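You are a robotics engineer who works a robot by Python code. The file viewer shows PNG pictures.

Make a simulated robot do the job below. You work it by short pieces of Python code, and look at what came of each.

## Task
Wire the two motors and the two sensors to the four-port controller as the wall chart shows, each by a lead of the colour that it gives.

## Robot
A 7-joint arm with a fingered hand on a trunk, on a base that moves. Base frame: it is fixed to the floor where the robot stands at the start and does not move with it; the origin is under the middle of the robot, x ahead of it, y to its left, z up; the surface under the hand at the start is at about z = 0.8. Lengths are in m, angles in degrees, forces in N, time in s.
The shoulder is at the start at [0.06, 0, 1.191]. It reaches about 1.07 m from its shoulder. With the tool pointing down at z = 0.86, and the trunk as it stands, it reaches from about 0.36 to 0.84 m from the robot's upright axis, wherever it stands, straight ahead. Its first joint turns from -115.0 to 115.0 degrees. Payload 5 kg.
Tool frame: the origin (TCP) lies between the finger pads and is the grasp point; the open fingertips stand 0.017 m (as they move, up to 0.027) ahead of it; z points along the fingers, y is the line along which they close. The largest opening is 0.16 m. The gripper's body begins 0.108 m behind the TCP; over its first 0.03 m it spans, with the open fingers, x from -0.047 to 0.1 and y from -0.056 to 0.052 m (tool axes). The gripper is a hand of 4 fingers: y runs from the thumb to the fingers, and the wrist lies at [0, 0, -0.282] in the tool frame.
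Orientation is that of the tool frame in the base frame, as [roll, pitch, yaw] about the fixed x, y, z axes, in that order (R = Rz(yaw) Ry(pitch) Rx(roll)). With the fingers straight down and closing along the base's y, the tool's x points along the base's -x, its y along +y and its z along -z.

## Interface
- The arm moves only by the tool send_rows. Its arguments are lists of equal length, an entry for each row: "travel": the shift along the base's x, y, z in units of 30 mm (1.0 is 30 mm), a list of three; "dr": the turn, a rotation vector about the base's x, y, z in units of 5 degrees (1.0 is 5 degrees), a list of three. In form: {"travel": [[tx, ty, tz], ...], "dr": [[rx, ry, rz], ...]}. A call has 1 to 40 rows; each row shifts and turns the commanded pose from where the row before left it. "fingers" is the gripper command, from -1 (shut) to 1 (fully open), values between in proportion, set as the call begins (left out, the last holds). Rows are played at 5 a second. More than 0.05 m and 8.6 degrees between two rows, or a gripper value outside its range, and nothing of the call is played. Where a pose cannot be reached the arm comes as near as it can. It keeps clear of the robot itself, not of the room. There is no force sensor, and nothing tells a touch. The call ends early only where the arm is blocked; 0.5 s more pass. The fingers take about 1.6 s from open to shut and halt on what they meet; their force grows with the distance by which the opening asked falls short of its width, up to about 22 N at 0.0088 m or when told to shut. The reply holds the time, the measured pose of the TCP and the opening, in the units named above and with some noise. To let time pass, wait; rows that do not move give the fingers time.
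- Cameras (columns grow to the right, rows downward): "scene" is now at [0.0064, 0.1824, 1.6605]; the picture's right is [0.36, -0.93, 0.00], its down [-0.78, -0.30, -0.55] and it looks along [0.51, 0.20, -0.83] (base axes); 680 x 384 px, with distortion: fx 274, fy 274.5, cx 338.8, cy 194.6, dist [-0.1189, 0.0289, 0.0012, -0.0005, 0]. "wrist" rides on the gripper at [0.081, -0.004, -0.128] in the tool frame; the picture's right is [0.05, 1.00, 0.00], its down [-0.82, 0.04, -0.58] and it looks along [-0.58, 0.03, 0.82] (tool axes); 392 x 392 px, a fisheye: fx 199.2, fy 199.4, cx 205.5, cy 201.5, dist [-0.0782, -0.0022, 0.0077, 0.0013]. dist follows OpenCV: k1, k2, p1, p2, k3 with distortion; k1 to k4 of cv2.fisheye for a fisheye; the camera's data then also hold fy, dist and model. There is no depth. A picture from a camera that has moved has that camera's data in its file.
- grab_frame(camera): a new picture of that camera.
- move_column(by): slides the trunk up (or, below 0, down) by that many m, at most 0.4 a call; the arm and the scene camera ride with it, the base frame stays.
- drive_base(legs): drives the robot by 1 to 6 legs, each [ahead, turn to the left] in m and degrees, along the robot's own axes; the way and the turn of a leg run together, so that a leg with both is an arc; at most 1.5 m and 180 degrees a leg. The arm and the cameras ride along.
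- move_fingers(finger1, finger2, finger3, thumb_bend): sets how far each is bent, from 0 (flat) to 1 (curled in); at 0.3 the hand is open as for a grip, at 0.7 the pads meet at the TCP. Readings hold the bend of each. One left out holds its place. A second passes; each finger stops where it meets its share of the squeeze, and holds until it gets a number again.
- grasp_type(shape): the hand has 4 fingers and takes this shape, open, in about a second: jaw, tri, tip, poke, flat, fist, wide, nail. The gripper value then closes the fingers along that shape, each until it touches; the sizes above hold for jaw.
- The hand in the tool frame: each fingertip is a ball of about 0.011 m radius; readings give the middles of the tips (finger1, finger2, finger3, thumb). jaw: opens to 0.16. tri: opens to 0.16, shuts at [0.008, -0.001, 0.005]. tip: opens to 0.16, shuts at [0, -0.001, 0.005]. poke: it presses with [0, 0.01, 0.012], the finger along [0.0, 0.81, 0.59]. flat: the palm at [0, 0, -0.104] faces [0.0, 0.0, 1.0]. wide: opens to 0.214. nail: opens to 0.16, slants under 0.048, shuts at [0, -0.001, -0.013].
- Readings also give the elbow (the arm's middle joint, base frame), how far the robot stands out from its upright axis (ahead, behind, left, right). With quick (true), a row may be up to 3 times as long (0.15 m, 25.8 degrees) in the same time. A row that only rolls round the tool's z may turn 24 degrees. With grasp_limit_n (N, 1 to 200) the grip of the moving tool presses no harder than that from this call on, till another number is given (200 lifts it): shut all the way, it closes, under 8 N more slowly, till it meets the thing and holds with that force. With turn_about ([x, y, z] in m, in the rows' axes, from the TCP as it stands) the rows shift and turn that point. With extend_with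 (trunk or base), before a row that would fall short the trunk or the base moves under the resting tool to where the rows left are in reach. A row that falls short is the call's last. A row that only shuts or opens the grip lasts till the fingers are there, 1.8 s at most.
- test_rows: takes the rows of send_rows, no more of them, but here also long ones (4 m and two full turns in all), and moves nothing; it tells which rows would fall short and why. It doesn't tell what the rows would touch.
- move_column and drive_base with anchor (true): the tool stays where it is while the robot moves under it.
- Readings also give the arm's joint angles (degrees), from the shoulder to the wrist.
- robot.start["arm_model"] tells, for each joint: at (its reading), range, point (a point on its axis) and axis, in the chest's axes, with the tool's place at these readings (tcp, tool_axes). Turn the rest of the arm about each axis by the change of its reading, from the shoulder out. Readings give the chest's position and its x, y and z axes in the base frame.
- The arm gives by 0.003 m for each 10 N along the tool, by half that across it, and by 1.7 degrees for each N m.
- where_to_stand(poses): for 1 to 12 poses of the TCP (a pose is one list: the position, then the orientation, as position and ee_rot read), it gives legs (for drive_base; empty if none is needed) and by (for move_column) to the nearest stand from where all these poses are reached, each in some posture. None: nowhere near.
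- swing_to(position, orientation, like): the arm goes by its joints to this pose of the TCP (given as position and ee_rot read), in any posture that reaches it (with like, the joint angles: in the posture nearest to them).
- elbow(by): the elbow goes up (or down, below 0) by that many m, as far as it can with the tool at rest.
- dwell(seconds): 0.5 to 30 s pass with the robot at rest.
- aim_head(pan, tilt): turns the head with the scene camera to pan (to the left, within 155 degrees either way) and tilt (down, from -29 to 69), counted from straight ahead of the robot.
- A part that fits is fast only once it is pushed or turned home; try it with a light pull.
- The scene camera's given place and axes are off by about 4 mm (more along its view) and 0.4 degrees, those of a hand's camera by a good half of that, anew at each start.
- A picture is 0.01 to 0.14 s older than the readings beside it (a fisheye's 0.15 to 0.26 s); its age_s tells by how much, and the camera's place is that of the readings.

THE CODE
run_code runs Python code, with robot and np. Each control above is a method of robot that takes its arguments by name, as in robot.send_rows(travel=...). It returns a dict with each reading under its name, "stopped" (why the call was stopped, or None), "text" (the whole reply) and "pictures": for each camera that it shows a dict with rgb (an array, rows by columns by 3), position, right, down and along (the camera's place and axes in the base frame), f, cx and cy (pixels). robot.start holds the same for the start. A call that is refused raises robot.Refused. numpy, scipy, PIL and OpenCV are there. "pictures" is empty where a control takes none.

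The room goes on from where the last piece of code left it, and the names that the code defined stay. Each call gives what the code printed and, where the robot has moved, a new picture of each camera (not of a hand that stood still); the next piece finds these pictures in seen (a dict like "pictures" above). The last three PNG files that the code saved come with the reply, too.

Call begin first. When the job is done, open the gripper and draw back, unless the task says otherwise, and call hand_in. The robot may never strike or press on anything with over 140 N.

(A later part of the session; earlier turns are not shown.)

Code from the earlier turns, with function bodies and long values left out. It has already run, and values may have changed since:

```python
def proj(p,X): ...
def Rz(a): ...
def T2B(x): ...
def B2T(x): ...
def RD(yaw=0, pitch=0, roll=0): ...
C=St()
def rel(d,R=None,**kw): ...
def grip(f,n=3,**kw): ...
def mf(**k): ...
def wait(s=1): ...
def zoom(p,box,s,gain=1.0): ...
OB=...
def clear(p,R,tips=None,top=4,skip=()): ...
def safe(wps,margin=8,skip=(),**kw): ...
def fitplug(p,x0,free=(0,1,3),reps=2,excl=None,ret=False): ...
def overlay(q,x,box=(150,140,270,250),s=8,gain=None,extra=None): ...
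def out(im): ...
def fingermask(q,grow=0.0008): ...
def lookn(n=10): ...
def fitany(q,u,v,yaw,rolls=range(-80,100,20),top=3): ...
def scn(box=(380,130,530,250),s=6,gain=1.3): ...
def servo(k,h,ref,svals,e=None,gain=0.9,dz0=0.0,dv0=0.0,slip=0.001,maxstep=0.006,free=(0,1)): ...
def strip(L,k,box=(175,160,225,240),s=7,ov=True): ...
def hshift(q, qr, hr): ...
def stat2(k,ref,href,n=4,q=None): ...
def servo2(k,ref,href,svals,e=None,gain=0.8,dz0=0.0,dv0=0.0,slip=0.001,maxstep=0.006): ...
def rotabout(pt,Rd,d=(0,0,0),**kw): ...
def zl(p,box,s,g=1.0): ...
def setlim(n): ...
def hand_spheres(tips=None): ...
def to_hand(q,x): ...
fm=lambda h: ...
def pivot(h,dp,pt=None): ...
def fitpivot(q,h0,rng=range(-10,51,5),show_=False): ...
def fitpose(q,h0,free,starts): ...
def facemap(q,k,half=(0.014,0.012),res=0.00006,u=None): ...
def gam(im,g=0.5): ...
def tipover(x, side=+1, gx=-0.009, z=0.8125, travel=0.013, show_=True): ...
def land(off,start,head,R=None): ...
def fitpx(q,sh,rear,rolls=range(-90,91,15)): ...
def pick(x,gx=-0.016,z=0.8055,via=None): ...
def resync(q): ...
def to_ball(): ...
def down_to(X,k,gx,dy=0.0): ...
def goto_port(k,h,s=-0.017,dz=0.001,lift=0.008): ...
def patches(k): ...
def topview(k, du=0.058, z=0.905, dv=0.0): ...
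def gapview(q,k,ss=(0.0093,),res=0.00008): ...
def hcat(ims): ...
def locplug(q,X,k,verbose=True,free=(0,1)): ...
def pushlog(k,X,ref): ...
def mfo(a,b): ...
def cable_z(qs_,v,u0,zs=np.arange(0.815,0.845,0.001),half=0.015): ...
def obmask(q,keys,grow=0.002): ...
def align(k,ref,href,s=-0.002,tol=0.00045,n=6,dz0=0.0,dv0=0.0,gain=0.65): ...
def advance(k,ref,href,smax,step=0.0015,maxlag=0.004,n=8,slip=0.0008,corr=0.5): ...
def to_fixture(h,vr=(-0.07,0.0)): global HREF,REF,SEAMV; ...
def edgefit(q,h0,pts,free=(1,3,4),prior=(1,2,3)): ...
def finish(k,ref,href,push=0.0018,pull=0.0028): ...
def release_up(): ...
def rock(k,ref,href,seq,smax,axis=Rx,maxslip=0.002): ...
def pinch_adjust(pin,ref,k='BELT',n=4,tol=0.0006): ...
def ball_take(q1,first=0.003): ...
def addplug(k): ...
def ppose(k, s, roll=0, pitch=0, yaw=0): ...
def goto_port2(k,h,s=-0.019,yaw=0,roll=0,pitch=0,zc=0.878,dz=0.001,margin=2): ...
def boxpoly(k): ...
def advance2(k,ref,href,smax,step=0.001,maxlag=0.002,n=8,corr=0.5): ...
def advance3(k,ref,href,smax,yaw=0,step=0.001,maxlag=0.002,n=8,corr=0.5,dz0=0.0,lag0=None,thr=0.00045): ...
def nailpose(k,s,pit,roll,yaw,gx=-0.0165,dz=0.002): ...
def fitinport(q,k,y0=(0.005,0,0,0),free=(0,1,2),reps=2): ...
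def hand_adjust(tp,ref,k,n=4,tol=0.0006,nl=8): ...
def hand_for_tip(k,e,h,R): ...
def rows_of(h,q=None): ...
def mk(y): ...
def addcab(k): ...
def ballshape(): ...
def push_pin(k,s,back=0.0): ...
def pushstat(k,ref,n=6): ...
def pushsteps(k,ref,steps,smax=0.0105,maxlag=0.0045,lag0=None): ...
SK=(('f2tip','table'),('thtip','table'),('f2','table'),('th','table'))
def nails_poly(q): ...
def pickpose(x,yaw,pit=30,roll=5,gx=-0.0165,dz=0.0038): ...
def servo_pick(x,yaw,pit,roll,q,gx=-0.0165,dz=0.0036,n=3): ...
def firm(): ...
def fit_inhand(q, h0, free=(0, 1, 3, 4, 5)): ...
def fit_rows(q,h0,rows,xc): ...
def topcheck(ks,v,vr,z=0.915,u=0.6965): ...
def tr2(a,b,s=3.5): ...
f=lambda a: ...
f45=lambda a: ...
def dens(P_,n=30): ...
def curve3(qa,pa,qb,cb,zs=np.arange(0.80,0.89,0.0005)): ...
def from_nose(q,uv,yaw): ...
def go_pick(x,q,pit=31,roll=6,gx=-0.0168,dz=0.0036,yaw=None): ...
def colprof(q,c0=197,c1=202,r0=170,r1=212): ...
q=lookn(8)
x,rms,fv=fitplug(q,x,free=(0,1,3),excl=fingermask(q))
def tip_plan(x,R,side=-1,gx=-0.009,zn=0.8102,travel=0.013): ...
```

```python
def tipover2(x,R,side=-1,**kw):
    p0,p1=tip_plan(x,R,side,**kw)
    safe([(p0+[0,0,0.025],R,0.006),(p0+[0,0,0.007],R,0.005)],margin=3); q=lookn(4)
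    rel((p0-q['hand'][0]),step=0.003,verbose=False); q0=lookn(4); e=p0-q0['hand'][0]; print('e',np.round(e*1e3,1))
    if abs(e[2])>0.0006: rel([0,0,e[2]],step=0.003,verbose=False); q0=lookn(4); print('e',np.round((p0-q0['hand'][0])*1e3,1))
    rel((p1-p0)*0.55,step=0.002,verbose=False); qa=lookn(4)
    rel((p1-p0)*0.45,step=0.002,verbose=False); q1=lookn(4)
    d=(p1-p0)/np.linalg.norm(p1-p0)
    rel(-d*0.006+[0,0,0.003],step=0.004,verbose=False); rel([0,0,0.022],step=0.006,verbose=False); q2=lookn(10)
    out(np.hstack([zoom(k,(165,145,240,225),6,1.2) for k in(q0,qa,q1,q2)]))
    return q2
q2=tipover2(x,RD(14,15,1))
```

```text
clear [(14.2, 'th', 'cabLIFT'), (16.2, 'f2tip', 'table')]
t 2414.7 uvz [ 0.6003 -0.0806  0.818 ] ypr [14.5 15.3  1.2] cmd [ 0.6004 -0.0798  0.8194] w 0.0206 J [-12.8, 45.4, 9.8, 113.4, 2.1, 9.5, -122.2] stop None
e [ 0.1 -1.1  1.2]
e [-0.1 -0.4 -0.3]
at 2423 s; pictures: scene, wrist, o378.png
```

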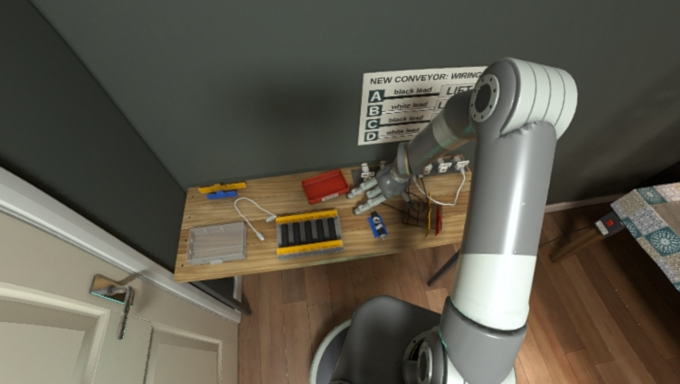

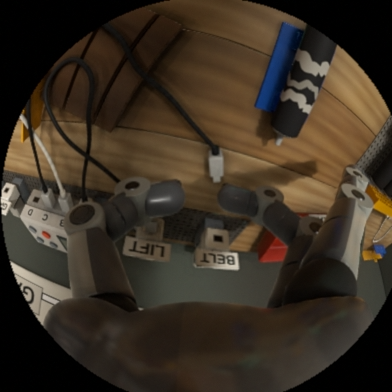

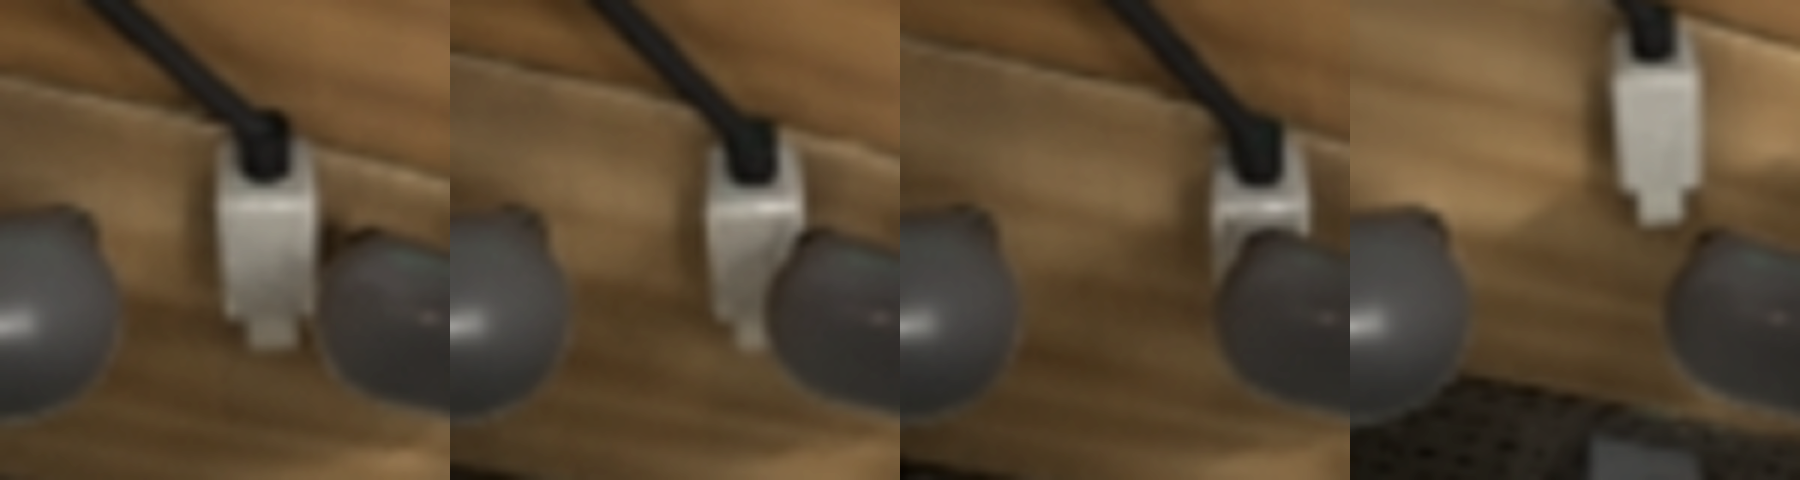

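```python
x,rms,fv=fitplug(q2,x,free=(0,1,3),excl=fingermask(q2)); print(x,rms)
q2=tipover2(x,RD(14,15,1),zn=0.8077)
```

```text
[  0.6112  -0.0724   0.8065  22.2939   0.     -90.    ] 9.497439939401985
clear [(12.2, 'th', 'cabLIFT'), (12.8, 'thtip', 'table')]
t 2424.8 uvz [ 0.6038 -0.0824  0.8143] ypr [14.5 15.3  1.2] cmd [ 0.6028 -0.0827  0.8157] w 0.0208 J [-12.5, 46.1, 10.0, 112.5, 0.6, 9.7, -121.1] stop None
e [ 1.  -0.3 -1.1]
e [ 0.7  0.6 -0.3]
at 2433 s; pictures: scene, wrist, o379.png
```

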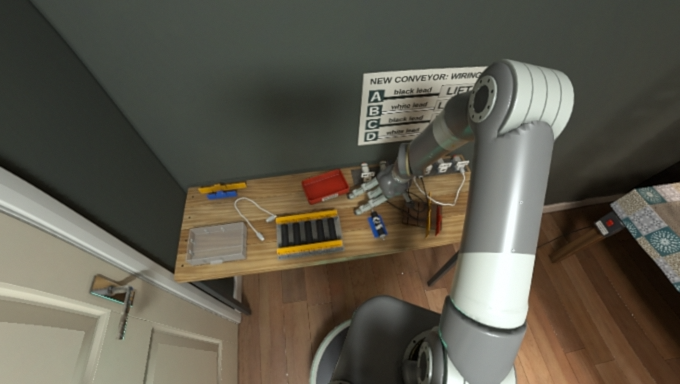

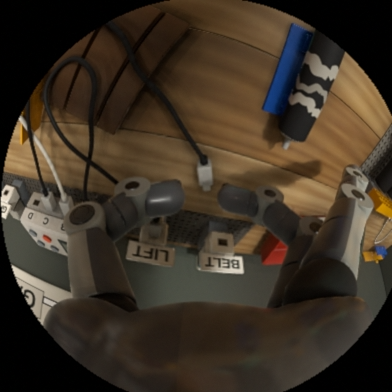

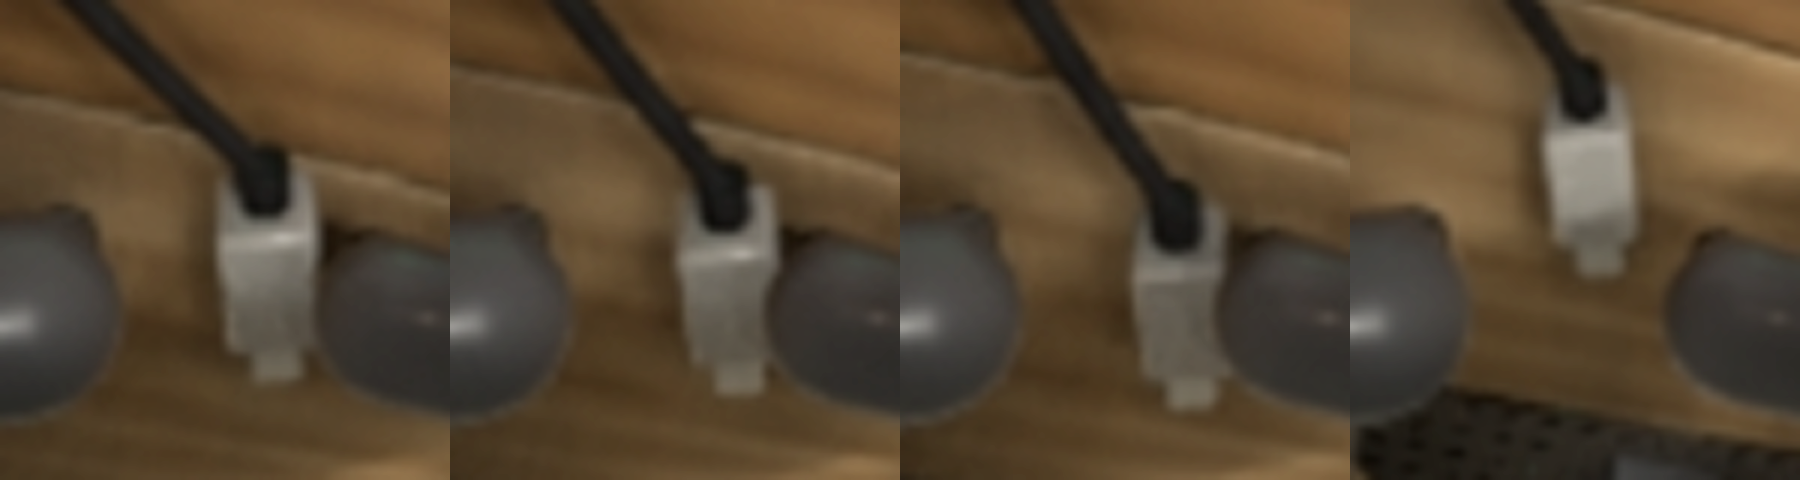

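```python
x=fitpx(q2,[165+(1595-1350)/6,145+240/6],[165+(1587-1350)/6,145+135/6],rolls=(0,-90,-75,75)); print(x)
x2,rms,fv=fitplug(q2,x,free=(0,1,3,5),excl=fingermask(q2)); print(x2,rms)
out(overlay(q2,x,box=(185,145,225,200),s=14))
R=RD(14,15,1); p0,p1=tip_plan(x,R,+1); print(clear(p0,R),clear(p1,R))
```

```text
10.4 [  0.6223  -0.0837   0.8065  23.2324   0.     -90.    ]
10.5 [ 0.6235 -0.0831  0.8056 22.8253  0.      0.    ]
11.3 [ 0.6215 -0.0846  0.8077 21.4821  0.     75.    ]
[  0.6223  -0.0837   0.8065  23.2324   0.     -90.    ]
[  0.6225  -0.0835   0.8065  23.5165   0.     -87.2868] 10.436226015432378
[(1.5, 'th', 'cabLIFT'), (9.2, 'thtip', 'table'), (10.1, 'f2tip', 'table'), (11.3, 'f1', 'table')] [(7.5, 'th', 'cabLIFT'), (9.2, 'thtip', 'table'), (10.1, 'f2tip', 'table'), (11.3, 'f1', 'table')]
at 2433 s; pictures: o380.png
```

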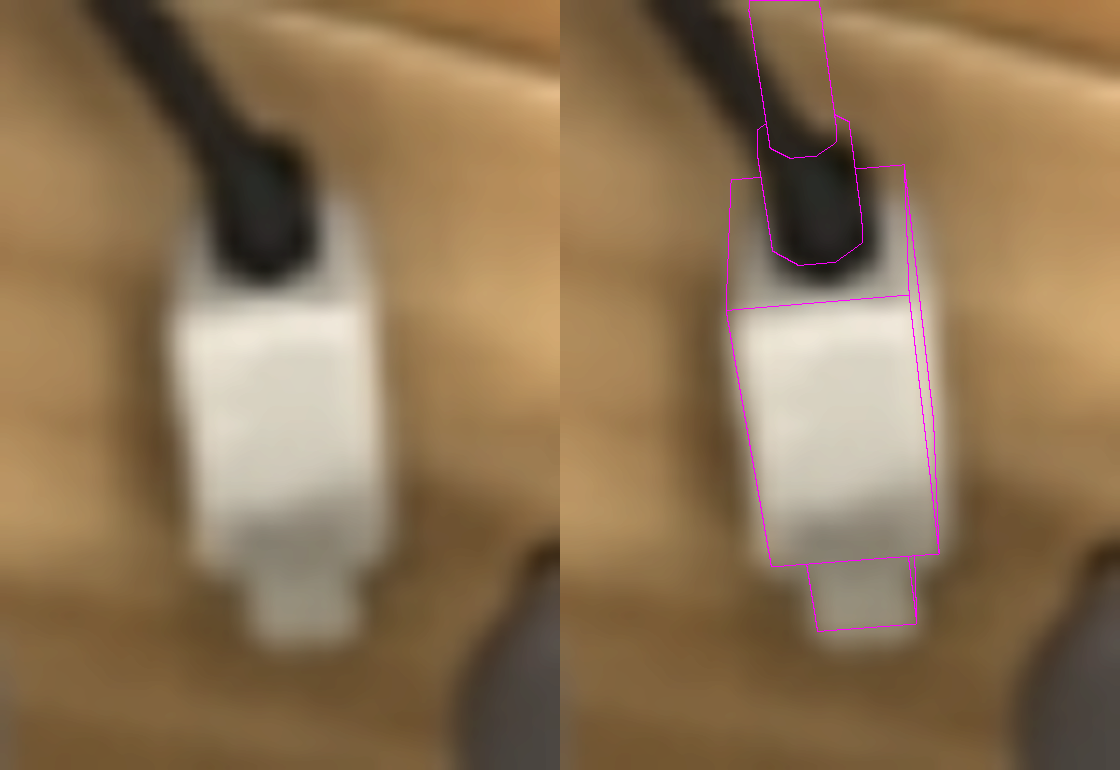

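```python
R=RD(10,18,1); p0,p1=tip_plan(x,R,+1,zn=0.8092); print(clear(p0,R),clear(p1,R))
q2=tipover2(x,R,side=+1,zn=0.8092,gx=-0.010)
```

```text
[(4.9, 'th', 'cabLIFT'), (8.2, 'thtip', 'table'), (8.5, 'f1', 'table'), (9.1, 'f2tip', 'table')] [(8.2, 'thtip', 'table'), (8.5, 'f1', 'table'), (9.1, 'f2tip', 'table'), (11.5, 'th', 'cabLIFT')]
clear [(5.7, 'th', 'cabLIFT'), (11.9, 'thtip', 'cabLIFT')]
t 2435.2 uvz [ 0.6134 -0.0811  0.8174] ypr [10.3 18.2  1.3] cmd [ 0.6137 -0.0814  0.8181] w 0.0209 J [-12.7, 46.1, 10.0, 113.5, 6.2, 4.8, -120.1] stop None
e [ 0.9 -1.6  0.5]
at 2443 s; pictures: scene, wrist, o381.png
```

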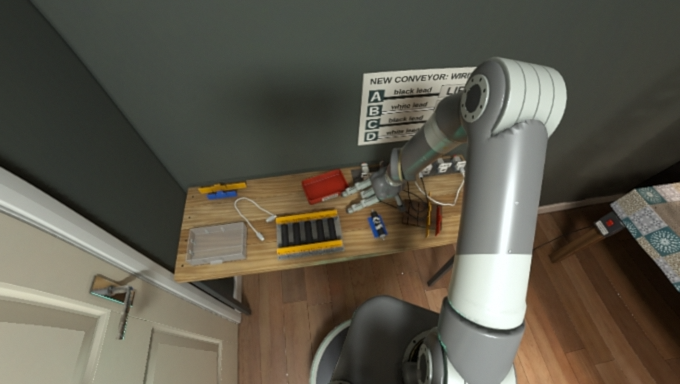

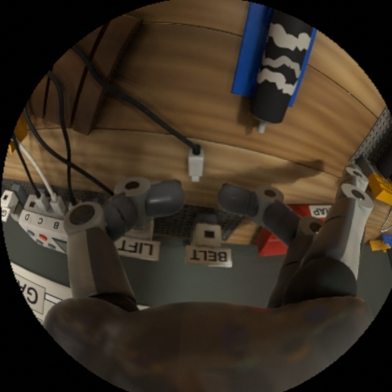

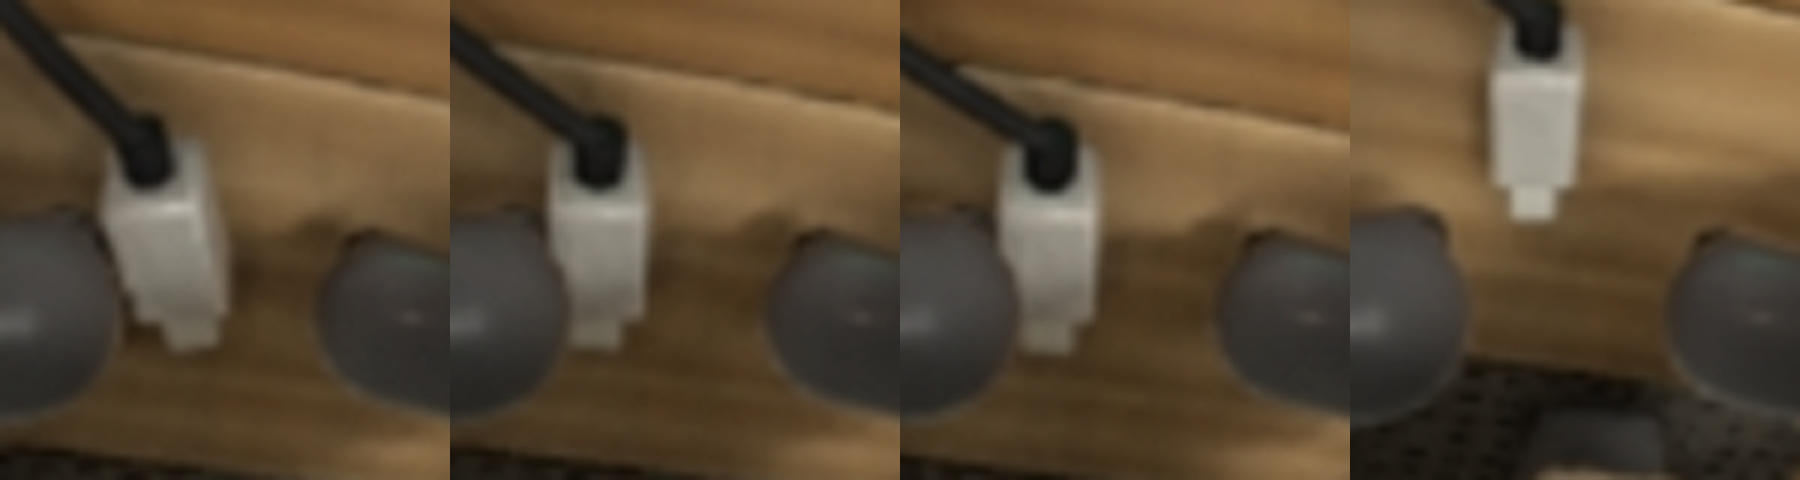

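```python
x=fitpx(q2,[165+(1535-1350)/6,145+186/6],[165+(1537-1350)/6,145+72/6],rolls=(0,-90)); print(x)
def tipover3(x,R,side=-1,zn=0.8055,gx=-0.011,moves=((0.006,0),(0.004,0.004),(0.004,0.0025),(0.005,0.001))):
    p0,p1=tip_plan(x,R,side,gx=gx,zn=zn); d=(p1-p0)/np.linalg.norm(p1-p0)
    safe([(p0+[0,0,0.025],R,0.006),(p0+[0,0,0.009],R,0.005)],margin=3); q=lookn(4)
    rel((p0-q['hand'][0])+[0,0,-0.0005],step=0.003,verbose=False); L=[lookn(4)]; e=p0-L[0]['hand'][0]; print('e',np.round(e*1e3,1))
    for a,b in moves:
        rel(d*a+[0,0,b],step=0.002,verbose=False); L.append(lookn(4)); print(np.round((L[-1]['hand'][0]-p0)@np.c_[d,[0,0,1]]*1e3,1))
    rel([0,0,0.006],step=0.004,verbose=False); rel(-d*0.006+[0,0,0.016],step=0.006,verbose=False); L.append(lookn(10))
    out(np.hstack([zoom(k,(175,150,235,220),5,1.3) for k in L]))
    return L[-1]
q2=tipover3(x,RD(x[3],12,1))
```

```text
8.7 [  0.6194  -0.0746   0.8065  10.4303   0.     -90.    ]
9.5 [ 0.6204 -0.0744  0.8056 10.5953  0.      0.    ]
[  0.6194  -0.0746   0.8065  10.4303   0.     -90.    ]
clear [(7.7, 'th', 'cabLIFT'), (12.6, 'thtip', 'table')]
t 2444.9 uvz [ 0.6082 -0.0833  0.8148] ypr [10.9 12.   1.5] cmd [ 0.6095 -0.0831  0.8155] w 0.0209 J [-17.1, 46.6, 5.7, 109.3, 2.0, 15.5, -119.7] stop None
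e [-0.1 -2.   0.7]
[4.5 1.1]
[9.6 3.8]
[13.2  5.5]
[18.4  5.5]
at 2455 s; pictures: scene, wrist, o382.png
```

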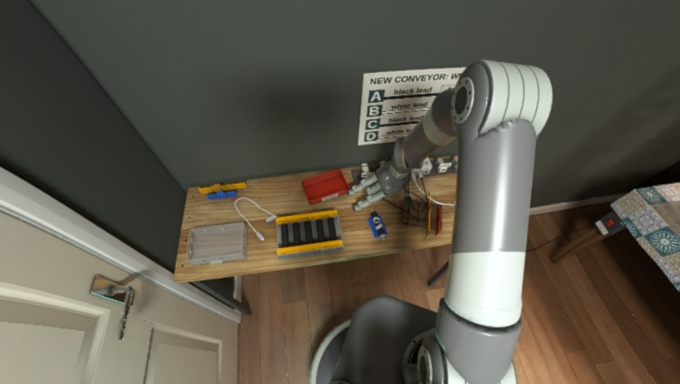

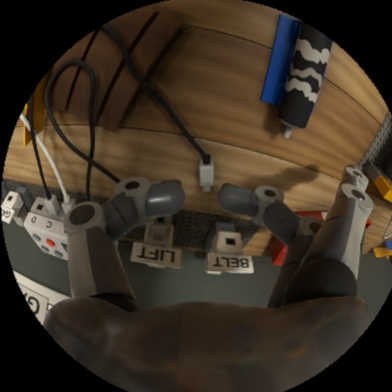

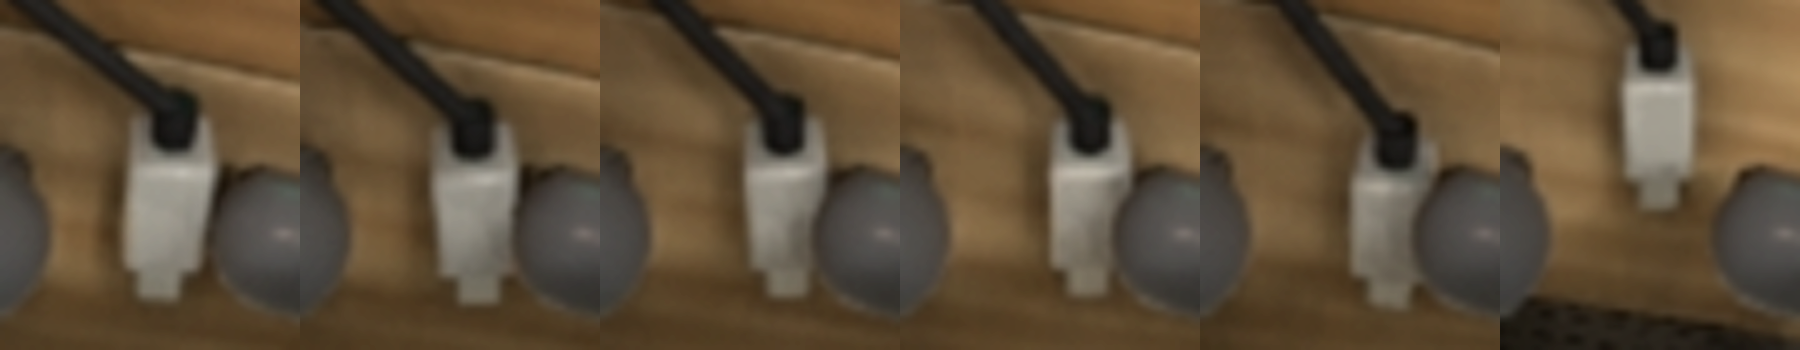

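```python
x=fitpx(q2,[175+(1658-1500)/5,150+180/5],[175+(1658-1500)/5,150+78/5],rolls=(0,-90)); print(x)
safe([([0.585,-0.075,0.93],RD(8,5,0),0.012)],margin=8)
C.last=r=robot.grasp_type(shape='poke'); wait(2); print(r['text'])
q=lookn(4); out(hcat([zoom(q,(0,0,392,392),2,1.3),scn((320,120,450,240),6)]))
```

```text
8.7 [  0.6274  -0.0855   0.8065  14.9188   0.     -90.    ]
9.0 [ 0.6282 -0.085   0.8056 15.5446  0.      0.    ]
[  0.6274  -0.0855   0.8065  14.9188   0.     -90.    ]
clear [(17.5, 'thtip', 'cabLIFT'), (18.1, 'th', 'cabLIFT')]
t 2457.1 uvz [ 0.5845 -0.0744  0.9293] ypr [8.4 5.3 0.2] cmd [ 0.585 -0.075  0.93 ] w 0.0209 J [-26.4, 32.5, -2.2, 110.6, -4.4, 37.0, -117.6] stop None
w 0.0 bend [0.81, 0.81, 0.81, 0.35] tips [[0.0296, 0.0148, -0.0386], [-0.0002, 0.0144, -0.0391], [-0.0305, 0.0143, -0.0391], [0.0001, 0.0003, 0.0039]]
clock: 2458.7
position: [0.5437, 0.2278, 0.9292]
ee_rot: [179.8, 5.3, -141.5]
grip_width: 0.0
shape: poke
bend: [0.81, 0.79, 0.81, 0.34]
fingertips: [[0.0298, 0.0125, -0.0353], [-0.0003, 0.0151, -0.0361], [-0.0297, 0.0129, -0.038], [0.0002, 0.0035, 0.0032]]
joint angles: [-26.4, 32.6, -2.3, 110.5, -4.4, 37.1, -117.7]
elbow: [0.2778, 0.1066, 1.501]
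trunk travel left (down, up): [-0.804, 0.186]
robot x, y, heading: [-0.0014, -0.0, 0.1]
stands out: [0.596, 0.302, 0.345, 0.345]
chest position: [0.0013, 0.0001, 1.1939]
chest axes: [[1.0, 0.0, -0.0001], [0.0, 1.0, -0.0001], [0.0001, 0.0001, 1.0]]
head pan, tilt: [21.2, 56.5]
at 2461 s; pictures: scene, wrist, o383.png
```

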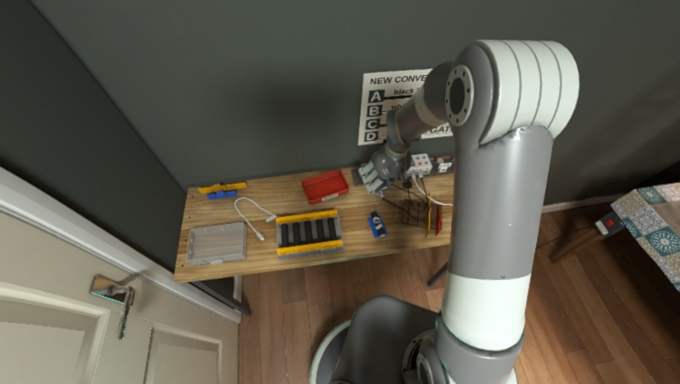

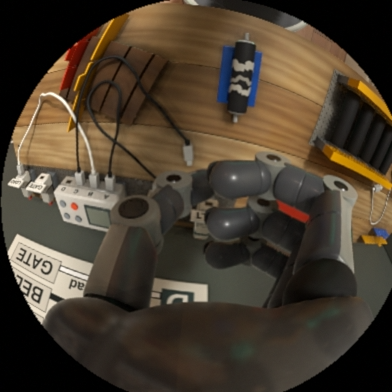

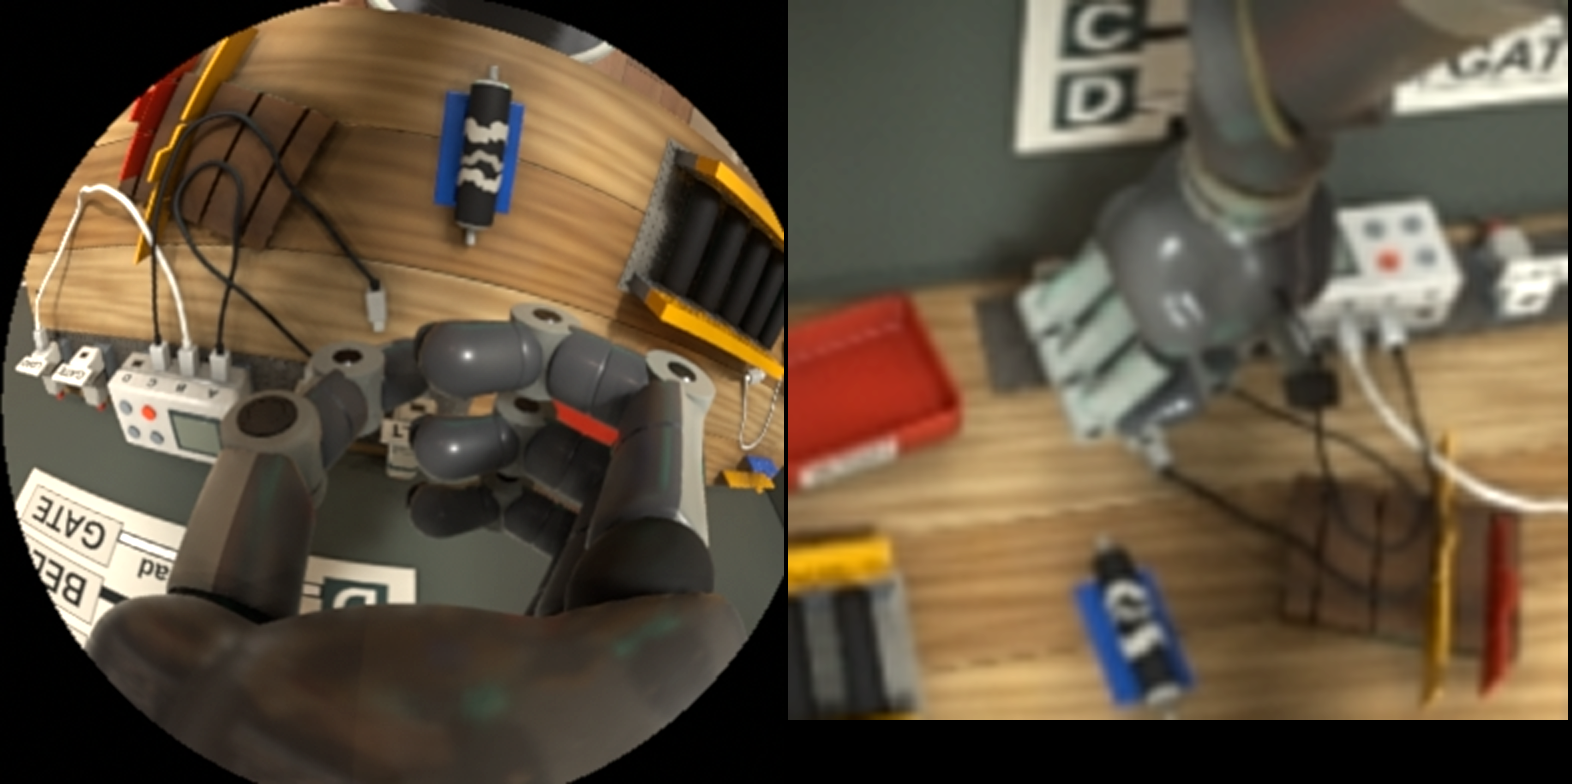

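```python
C.last=robot.grasp_type(shape='nail'); wait(1.5); grip(-0.79,5)
OB['cables']=(np.array([0.555,-0.19,0.822]),np.array([0.10,0.07,0.022]),0.0)
t=np.array(C.last['fingertips']); yv=Rz(x[3])@[0,1,0]
c0=np.r_[x[:2],0.8211]+Rz(x[3])@[-0.011,0.0025,0]
res=[]
for yaw in (15,0,-20,-45,-75,-100):
  for pit in (10,20,30):
    for roll in (-10,-15,-20):
        R=RD(yaw,pit,roll); p=c0-R@t[0]
        c=min(clear(p+yv*d,R,skip=(('f1','table'),('f1tip','table')),top=1)[0] for d in (0,0.022)); res.append((c,yaw,pit,roll,np.round(p,3)))
for r in sorted(res,key=lambda a:-a[0][0])[:14]: print(r)
```

```text
w 0.1592 bend [0.02, 0.3, 0.02, 0.3] tips [[0.0299, 0.1244, -0.0149], [-0.0006, 0.0908, 0.0054], [-0.0302, 0.1241, -0.0149], [-0.0003, -0.0927, 0.0041]]
f -0.79 w 0.0173 bend [0.02, 0.71, 0.02, 0.56] tips [[0.0298, 0.1251, -0.0147], [-0.0002, 0.0196, -0.0122], [-0.0298, 0.1246, -0.015], [-0.0006, -0.0212, -0.0144]] 
((4.8, 'f3', 'BELTlab'), 0, 30, -15, array([ 0.649, -0.206,  0.856]))
((3.7, 'f3', 'BELTlab'), 0, 30, -20, array([ 0.649, -0.203,  0.866]))
((3.1, 'f3', 'LIFTlab'), -20, 30, -15, array([ 0.606, -0.21 ,  0.856]))
((2.8, 'f3', 'BELT'), 0, 20, -20, array([ 0.649, -0.205,  0.86 ]))
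((2.3, 'f3', 'LIFTlab'), -20, 30, -20, array([ 0.607, -0.207,  0.866]))
((1.5, 'f3', 'LIFT'), -20, 20, -20, array([ 0.606, -0.209,  0.86 ]))
((0.5, 'f2tip', 'cables'), 0, 20, -15, array([ 0.649, -0.208,  0.85 ]))
((0.5, 'f2tip', 'cables'), -20, 20, -15, array([ 0.605, -0.212,  0.85 ]))
((-0.4, 'f3', 'LIFTlab'), 0, 10, -20, array([ 0.648, -0.207,  0.855]))
((-1.2, 'thtip', 'ctrl'), 15, 30, -20, array([ 0.678, -0.19 ,  0.866]))
((-2.0, 'f3', 'plugLIFT'), -45, 30, -20, array([ 0.557, -0.192,  0.866]))
((-2.2, 'f3', 'LIFT'), -20, 10, -20, array([ 0.605, -0.21 ,  0.855]))
((-2.6, 'f3', 'cables'), -45, 30, -15, array([ 0.554, -0.194,  0.856]))
((-3.2, 'f3', 'cables'), -100, 30, -10, array([ 0.489, -0.097,  0.845]))
at 2467 s; pictures: scene, wrist
```

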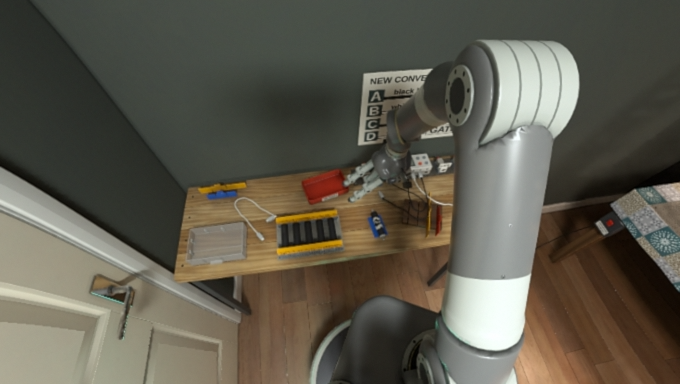

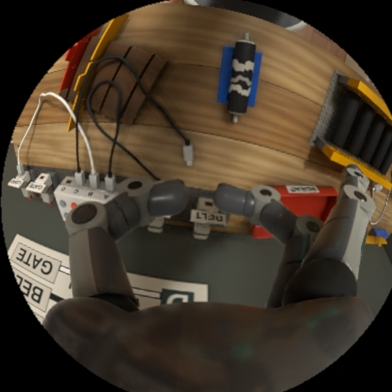

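```python
mf(finger3=1.0)
for i in range(8):
    C.last=robot.dwell(seconds=2.5)
    if C.last['bend'][2]>=0.99: break
print(i,C.last['bend'],C.last['fingertips'])
t=np.array(C.last['fingertips'])
res=[]
for yaw in (10,0,-10,-20,-35):
  for pit in (5,12,20):
    for roll in (-15,-20,-25):
        R=RD(yaw,pit,roll); p=c0-R@t[0]
        c=min(clear(p+yv*d,R,skip=(('f1','table'),('f1tip','table')),top=1)[0] for d in (0,0.022)); res.append((c,yaw,pit,roll,np.round(p,3)))
for r in sorted(res,key=lambda a:-a[0][0])[:14]: print(r)
```

```text
{'finger3': 1.0} w 0.134 bend [0.02, 0.71, 0.32, 0.56] tips [[0.0298, 0.1251, -0.0147], [-0.0002, 0.0196, -0.0122], [-0.0306, 0.0853, 0.0088], [-0.0006, -0.0212, -0.0144]] 
2 [0.02, 0.71, 1.0, 0.59] [[0.0298, 0.1251, -0.0147], [-0.0002, 0.0196, -0.0122], [-0.0302, -0.0245, -0.0523], [0.0001, -0.0211, -0.0155]]
((15.4, 'f2', 'cables'), 0, 20, -25, array([ 0.649, -0.201,  0.871]))
((15.4, 'f2', 'cables'), -10, 20, -25, array([ 0.629, -0.205,  0.871]))
((15.4, 'f2', 'cables'), -20, 20, -25, array([ 0.608, -0.205,  0.871]))
((15.4, 'f2', 'cables'), -35, 20, -25, array([ 0.577, -0.199,  0.871]))
((12.0, 'f2', 'cables'), 0, 12, -25, array([ 0.648, -0.203,  0.867]))
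((12.0, 'f2', 'cables'), -10, 12, -25, array([ 0.628, -0.207,  0.867]))
((12.0, 'f2', 'cables'), -20, 12, -25, array([ 0.606, -0.207,  0.867]))
((12.0, 'f2', 'cables'), -35, 12, -25, array([ 0.575, -0.2  ,  0.867]))
((9.4, 'f2', 'cables'), 0, 20, -20, array([ 0.649, -0.205,  0.86 ]))
((9.4, 'f2', 'cables'), -10, 20, -20, array([ 0.628, -0.209,  0.86 ]))
((9.4, 'f2', 'cables'), -20, 20, -20, array([ 0.606, -0.209,  0.86 ]))
((9.4, 'f2', 'cables'), -35, 20, -20, array([ 0.575, -0.202,  0.86 ]))
((8.8, 'f2', 'cables'), -10, 5, -25, array([ 0.626, -0.208,  0.863]))
((8.8, 'f2', 'cables'), -20, 5, -25, array([ 0.605, -0.208,  0.863]))
at 2476 s; pictures: scene, wrist
```

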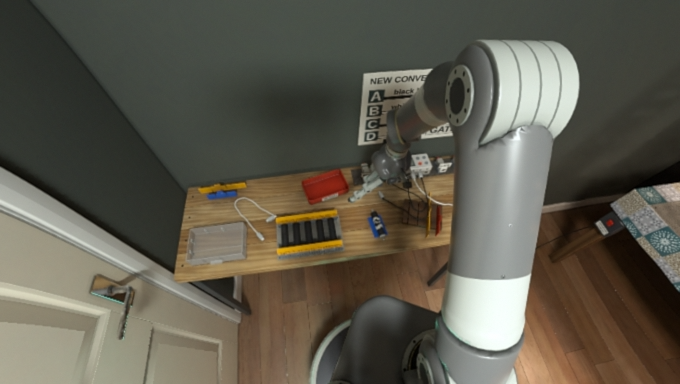

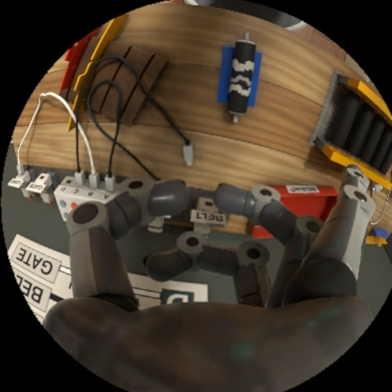

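```python
R=RD(-10,18,-22); p0=c0-R@t[0]; SKF=(('f1','table'),('f1tip','table'))
safe([(p0+[0,0,0.06],R,0.012),(p0+[0,0,0.014],R,0.006)],margin=6,skip=SKF)
q=lookn(10); P,Rh=q['hand']; tt=np.array(C.last['fingertips']); print(P+Rh@tt[0],c0)
c=P+Rh@tt[0]
ring=np.array([c+0.0105*np.array([np.cos(a),np.sin(a),0]) for a in np.linspace(0,6.28,20)])
uv=proj(q,T2B(x[:3]))[0]; b=(int(uv[0]-40),int(uv[1]-40),min(392,int(uv[0]+40)),int(uv[1]+40))
out(overlay(q,x,box=b,s=10,extra=[ring]))
```

```text
clear [(21.0, 'f1', 'cables'), (25.0, 'f2', 'cables')]
t 2480.5 uvz [ 0.6268 -0.2088  0.8771] ypr [ -9.7  18.1 -22. ] cmd [ 0.628  -0.2076  0.8775] w 0.1336 J [-47.2, 47.0, -30.1, 109.5, -11.7, 13.5, -80.8] stop None
[ 0.6143 -0.0872  0.8361] [ 0.6161 -0.0859  0.8211]
at 2481 s; pictures: scene, wrist, o384.png
```

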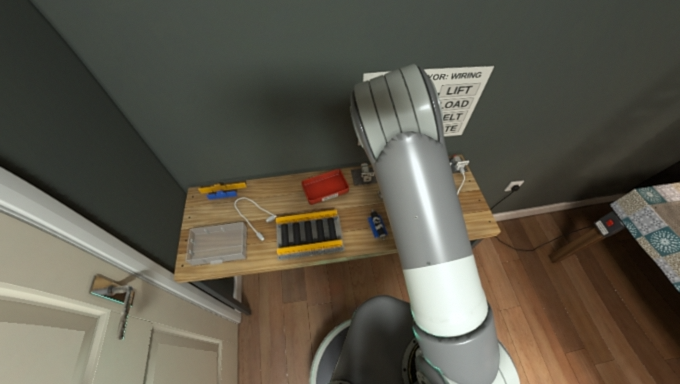

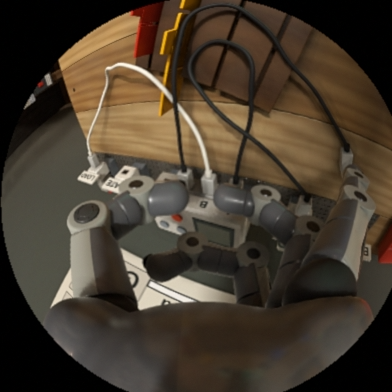

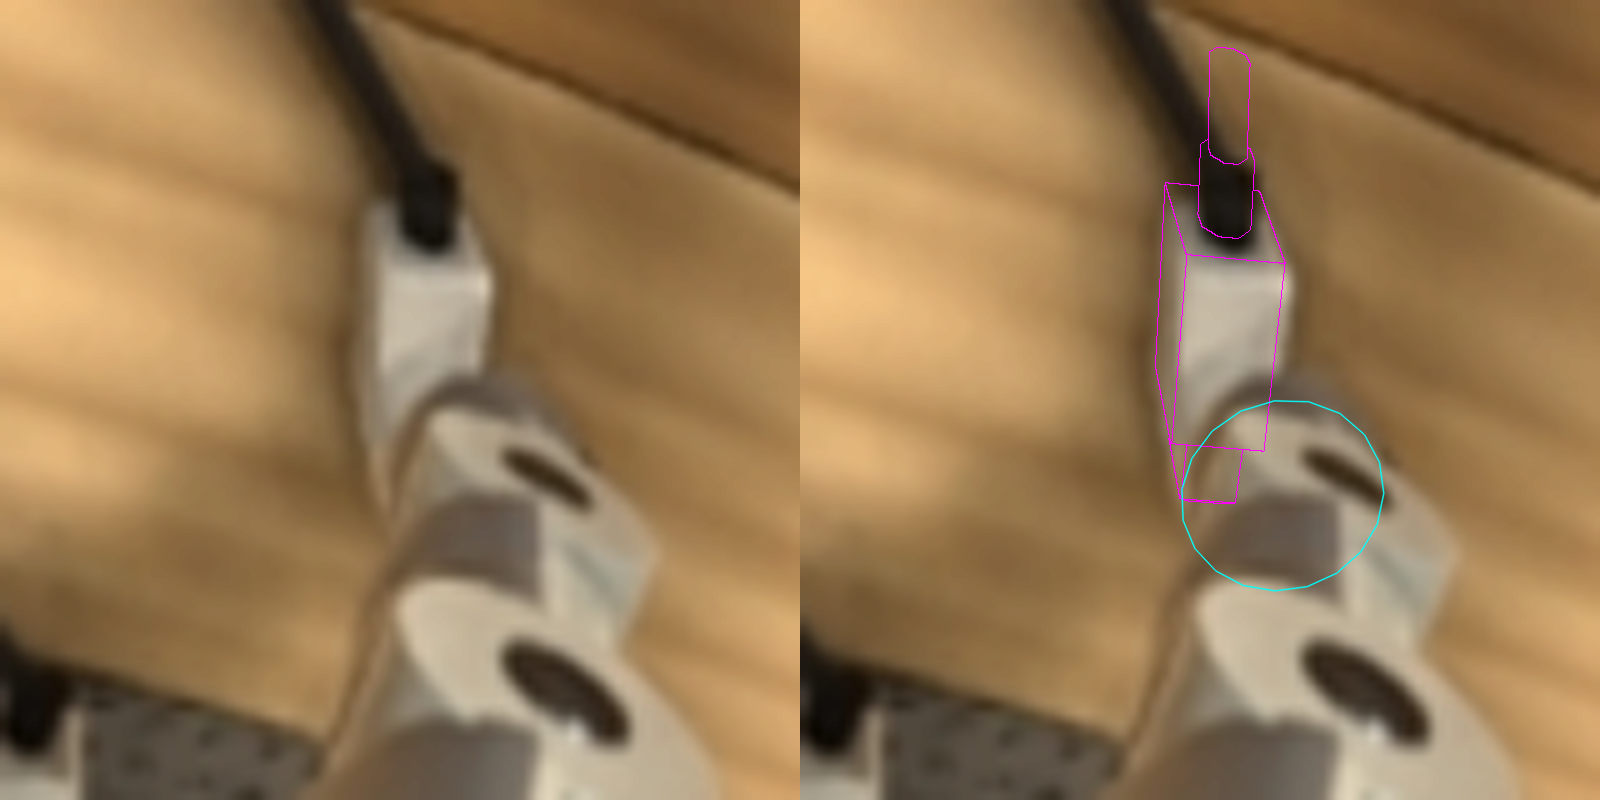

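```python
def tipc(q): P,Rh=q['hand']; return P+Rh@np.array(q['read']['fingertips'][0])
c1=c0+[0.0015,0,0]
rel(c1+[0,0,0.005]-tipc(q),step=0.003,verbose=False); q=lookn(4); print(tipc(q)-c1)
rel(c1-tipc(q),step=0.002,verbose=False); L=[lookn(4)]; print(np.round((tipc(L[-1])-c1)*1e3,1),C.last['fingertips'][0])
for i in range(4):
    rel(yv*0.0055,step=0.002,verbose=False); L.append(lookn(4)); print(np.round((tipc(L[-1])-c1)*1e3,1),C.last['fingertips'][0])
rel([0,0,0.02],step=0.004,verbose=False); L.append(lookn(8))
out(hcat([zoom(k,(320,135,380,205),5,1.3) for k in L]))
```

```text
[0.0005 0.0017 0.0031]
[ 0.4 -0.1  1.2] [0.0298, 0.1251, -0.0147]
[-1.4  6.1  1.8] [0.0298, 0.1251, -0.0147]
[-3.9 10.3  0.5] [0.0298, 0.1251, -0.0147]
[-4.3 16.4  0.6] [0.0298, 0.1251, -0.0147]
[-6.2 20.4  1.1] [0.0298, 0.1251, -0.0147]
at 2492 s; pictures: scene, wrist, o385.png
```

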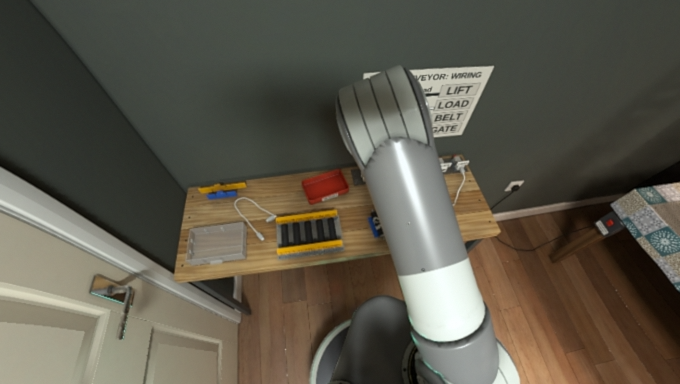

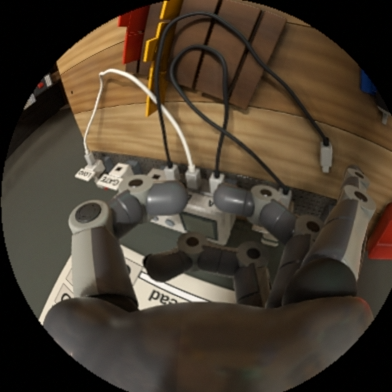

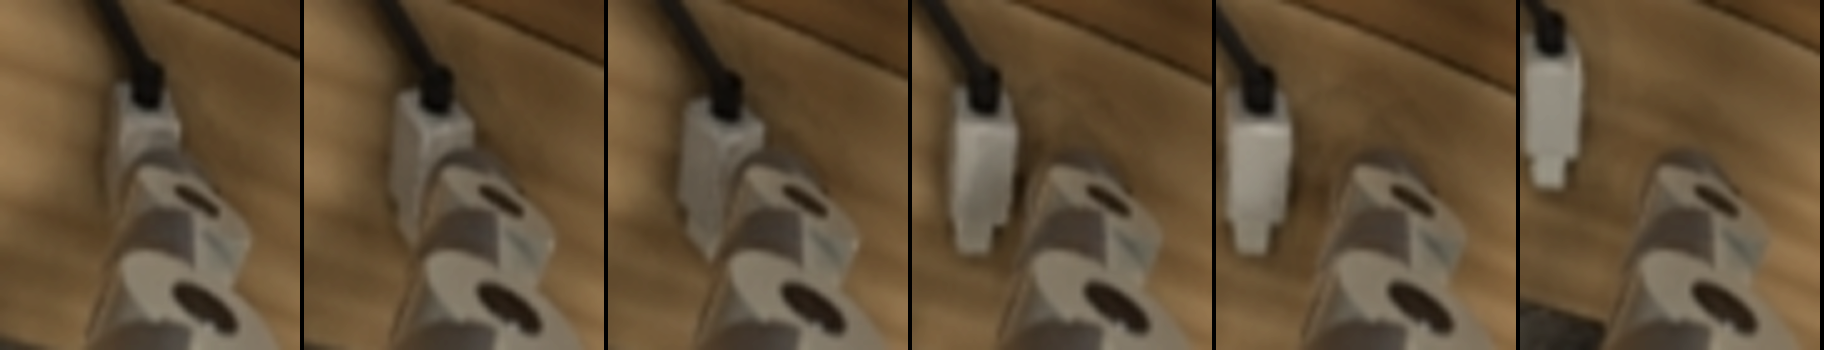

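```python
q=L[-1]; xs,rms,fv=fitplug(q,x,free=(0,1,3),excl=fingermask(q)); print(xs,rms)
def padroll(xs,q,sg=+1,press=0.003,moves=((0.004,0),(0.004,0),(0.003,-0.001),(0.003,-0.0015),(0.003,-0.001))):
    yv=Rz(xs[3])@[0,sg,0]; c1=np.r_[xs[:2],0.8128+0.0105-press]+Rz(xs[3])@[-0.0105,sg*0.002,0]
    rel(c1+[0,0,0.015]-tipc(q),step=0.004,verbose=False); q=lookn(3)
    rel(c1+[0,0,0.006]-tipc(q),step=0.003,verbose=False); q=lookn(3)
    rel(c1-tipc(q),step=0.002,verbose=False); L=[lookn(4)]; print(np.round((tipc(L[-1])-c1)*1e3,1))
    for a,b in moves:
        rel(yv*a+[0,0,b],step=0.002,verbose=False); L.append(lookn(4)); print(np.round((tipc(L[-1])-c1)@np.c_[yv,[0,0,1]]*1e3,1),C.last['fingertips'][0])
    rel([0,0,0.022],step=0.004,verbose=False); L.append(lookn(8))
    out(hcat([zoom(k,(322,135,376,205),5,1.3) for k in L])); return L
L=padroll(xs,q)
```

```text
[  0.6303  -0.0841   0.8065  14.363    0.     -90.    ] 7.838292318879836
[-0.7  1.8  1.4]
[8.7 4.1] [0.0297, 0.1261, -0.0172]
[11.7  3.5] [0.0297, 0.1261, -0.0172]
[14.   2.7] [0.0297, 0.1261, -0.0172]
[16.8  0.4] [0.0297, 0.1261, -0.0172]
[17.4 -3.6] [0.0298, 0.1246, -0.0145]
at 2506 s; pictures: scene, wrist, o386.png
```

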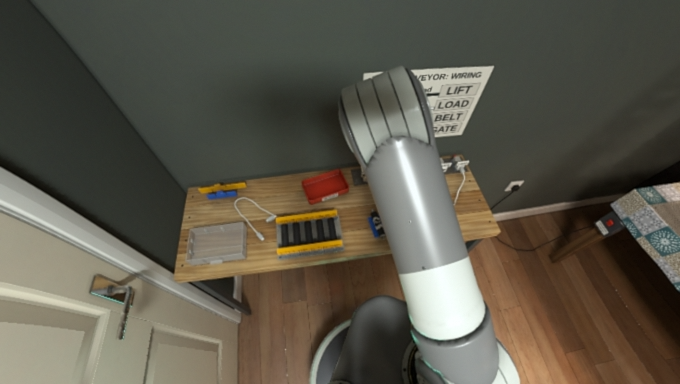

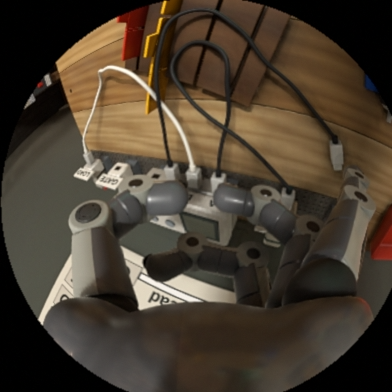

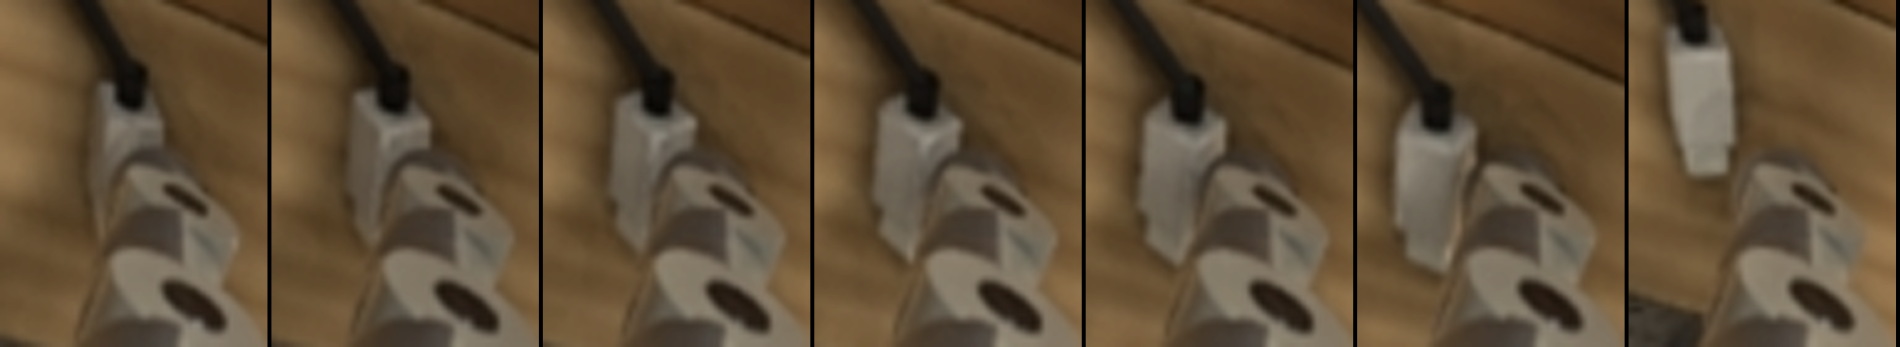

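```python
x=fitpx(L[-1],[322+(1705-1628)/5,135+145/5],[322+(1698-1628)/5,135+55/5],rolls=(0,-90))
del OB['cables']
safe([(B2T(C.p)+[-0.02,0.02,0.05],None,0.01),([0.59,-0.075,0.94],RD(10,12,3),0.012)],margin=8)
C.last=robot.grasp_type(shape='nail')
for i in range(8):
    C.last=robot.dwell(seconds=2)
    if C.last['bend'][2]<=0.025: break
print(i,C.last['bend']); grip(-0.79,8)
safe([([0.625,-0.07,0.875],RD(10,12,3),0.008)],margin=6)
q=lookn(12); x=fitany(q,x[0],x[1],x[3],rolls=(0,-90)); out(overlay(q,x,box=(175,115,225,175),s=12))
for pit,roll in((31,6),(31,8),(33,6)):
    p,R=pickpose(x,x[3],pit,roll); print(pit,roll,p,clear(p,R,skip=SK))
```

```text
7.4 [ 0.6267 -0.0751  0.8056 22.4742  0.      0.    ]
8.1 [  0.6254  -0.0749   0.8065  25.0155   0.     -90.    ]
clear [(39.0, 'f1', 'table'), (46.6, 'f2', 'cabLIFT')]
t 2509.7 uvz [ 0.5889 -0.0762  0.9398] ypr [10.1 12.4  3.1] cmd [ 0.59  -0.075  0.94 ] w 0.1339 J [-15.9, 29.7, 6.8, 115.1, 1.1, 28.5, -122.8] stop None
0 [0.01, 0.3, 0.0, 0.3]
f -0.79 w 0.0166 bend [0.02, 0.71, 0.01, 0.56] tips [[0.0292, 0.1233, -0.0135], [0.0, 0.019, -0.0109], [-0.0308, 0.1246, -0.0148], [0.0003, -0.0204, -0.0139]] 
clear [(38.0, 'f1', 'conv'), (42.8, 'th', 'cabLIFT')]
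t 2519.5 uvz [ 0.6253 -0.0698  0.8763] ypr [10.  12.4  3.2] cmd [ 0.625 -0.07   0.875] w 0.0166 J [-17.4, 40.5, 6.6, 108.0, 0.9, 24.2, -120.1] stop None
6.7 [ 0.6264 -0.0764  0.8056 23.1375  0.      0.    ]
7.3 [  0.6256  -0.0767   0.8065  23.5388   0.     -90.    ]
31 6 [ 0.6109 -0.0822  0.8094] [(5.6, 'f1', 'roller'), (6.0, 'th', 'cabLIFT'), (8.6, 'f2', 'roller'), (8.8, 'f1', 'table')]
31 8 [ 0.6109 -0.0822  0.8094] [(6.9, 'th', 'cabLIFT'), (7.5, 'f1', 'roller'), (10.1, 'f2', 'roller'), (13.1, 'f1', 'table')]
33 6 [ 0.6109 -0.0822  0.8094] [(4.1, 'f1', 'roller'), (6.8, 'th', 'cabLIFT'), (7.2, 'f2', 'roller'), (7.7, 'f1', 'table')]
at 2520 s; pictures: scene, wrist, o387.png
```

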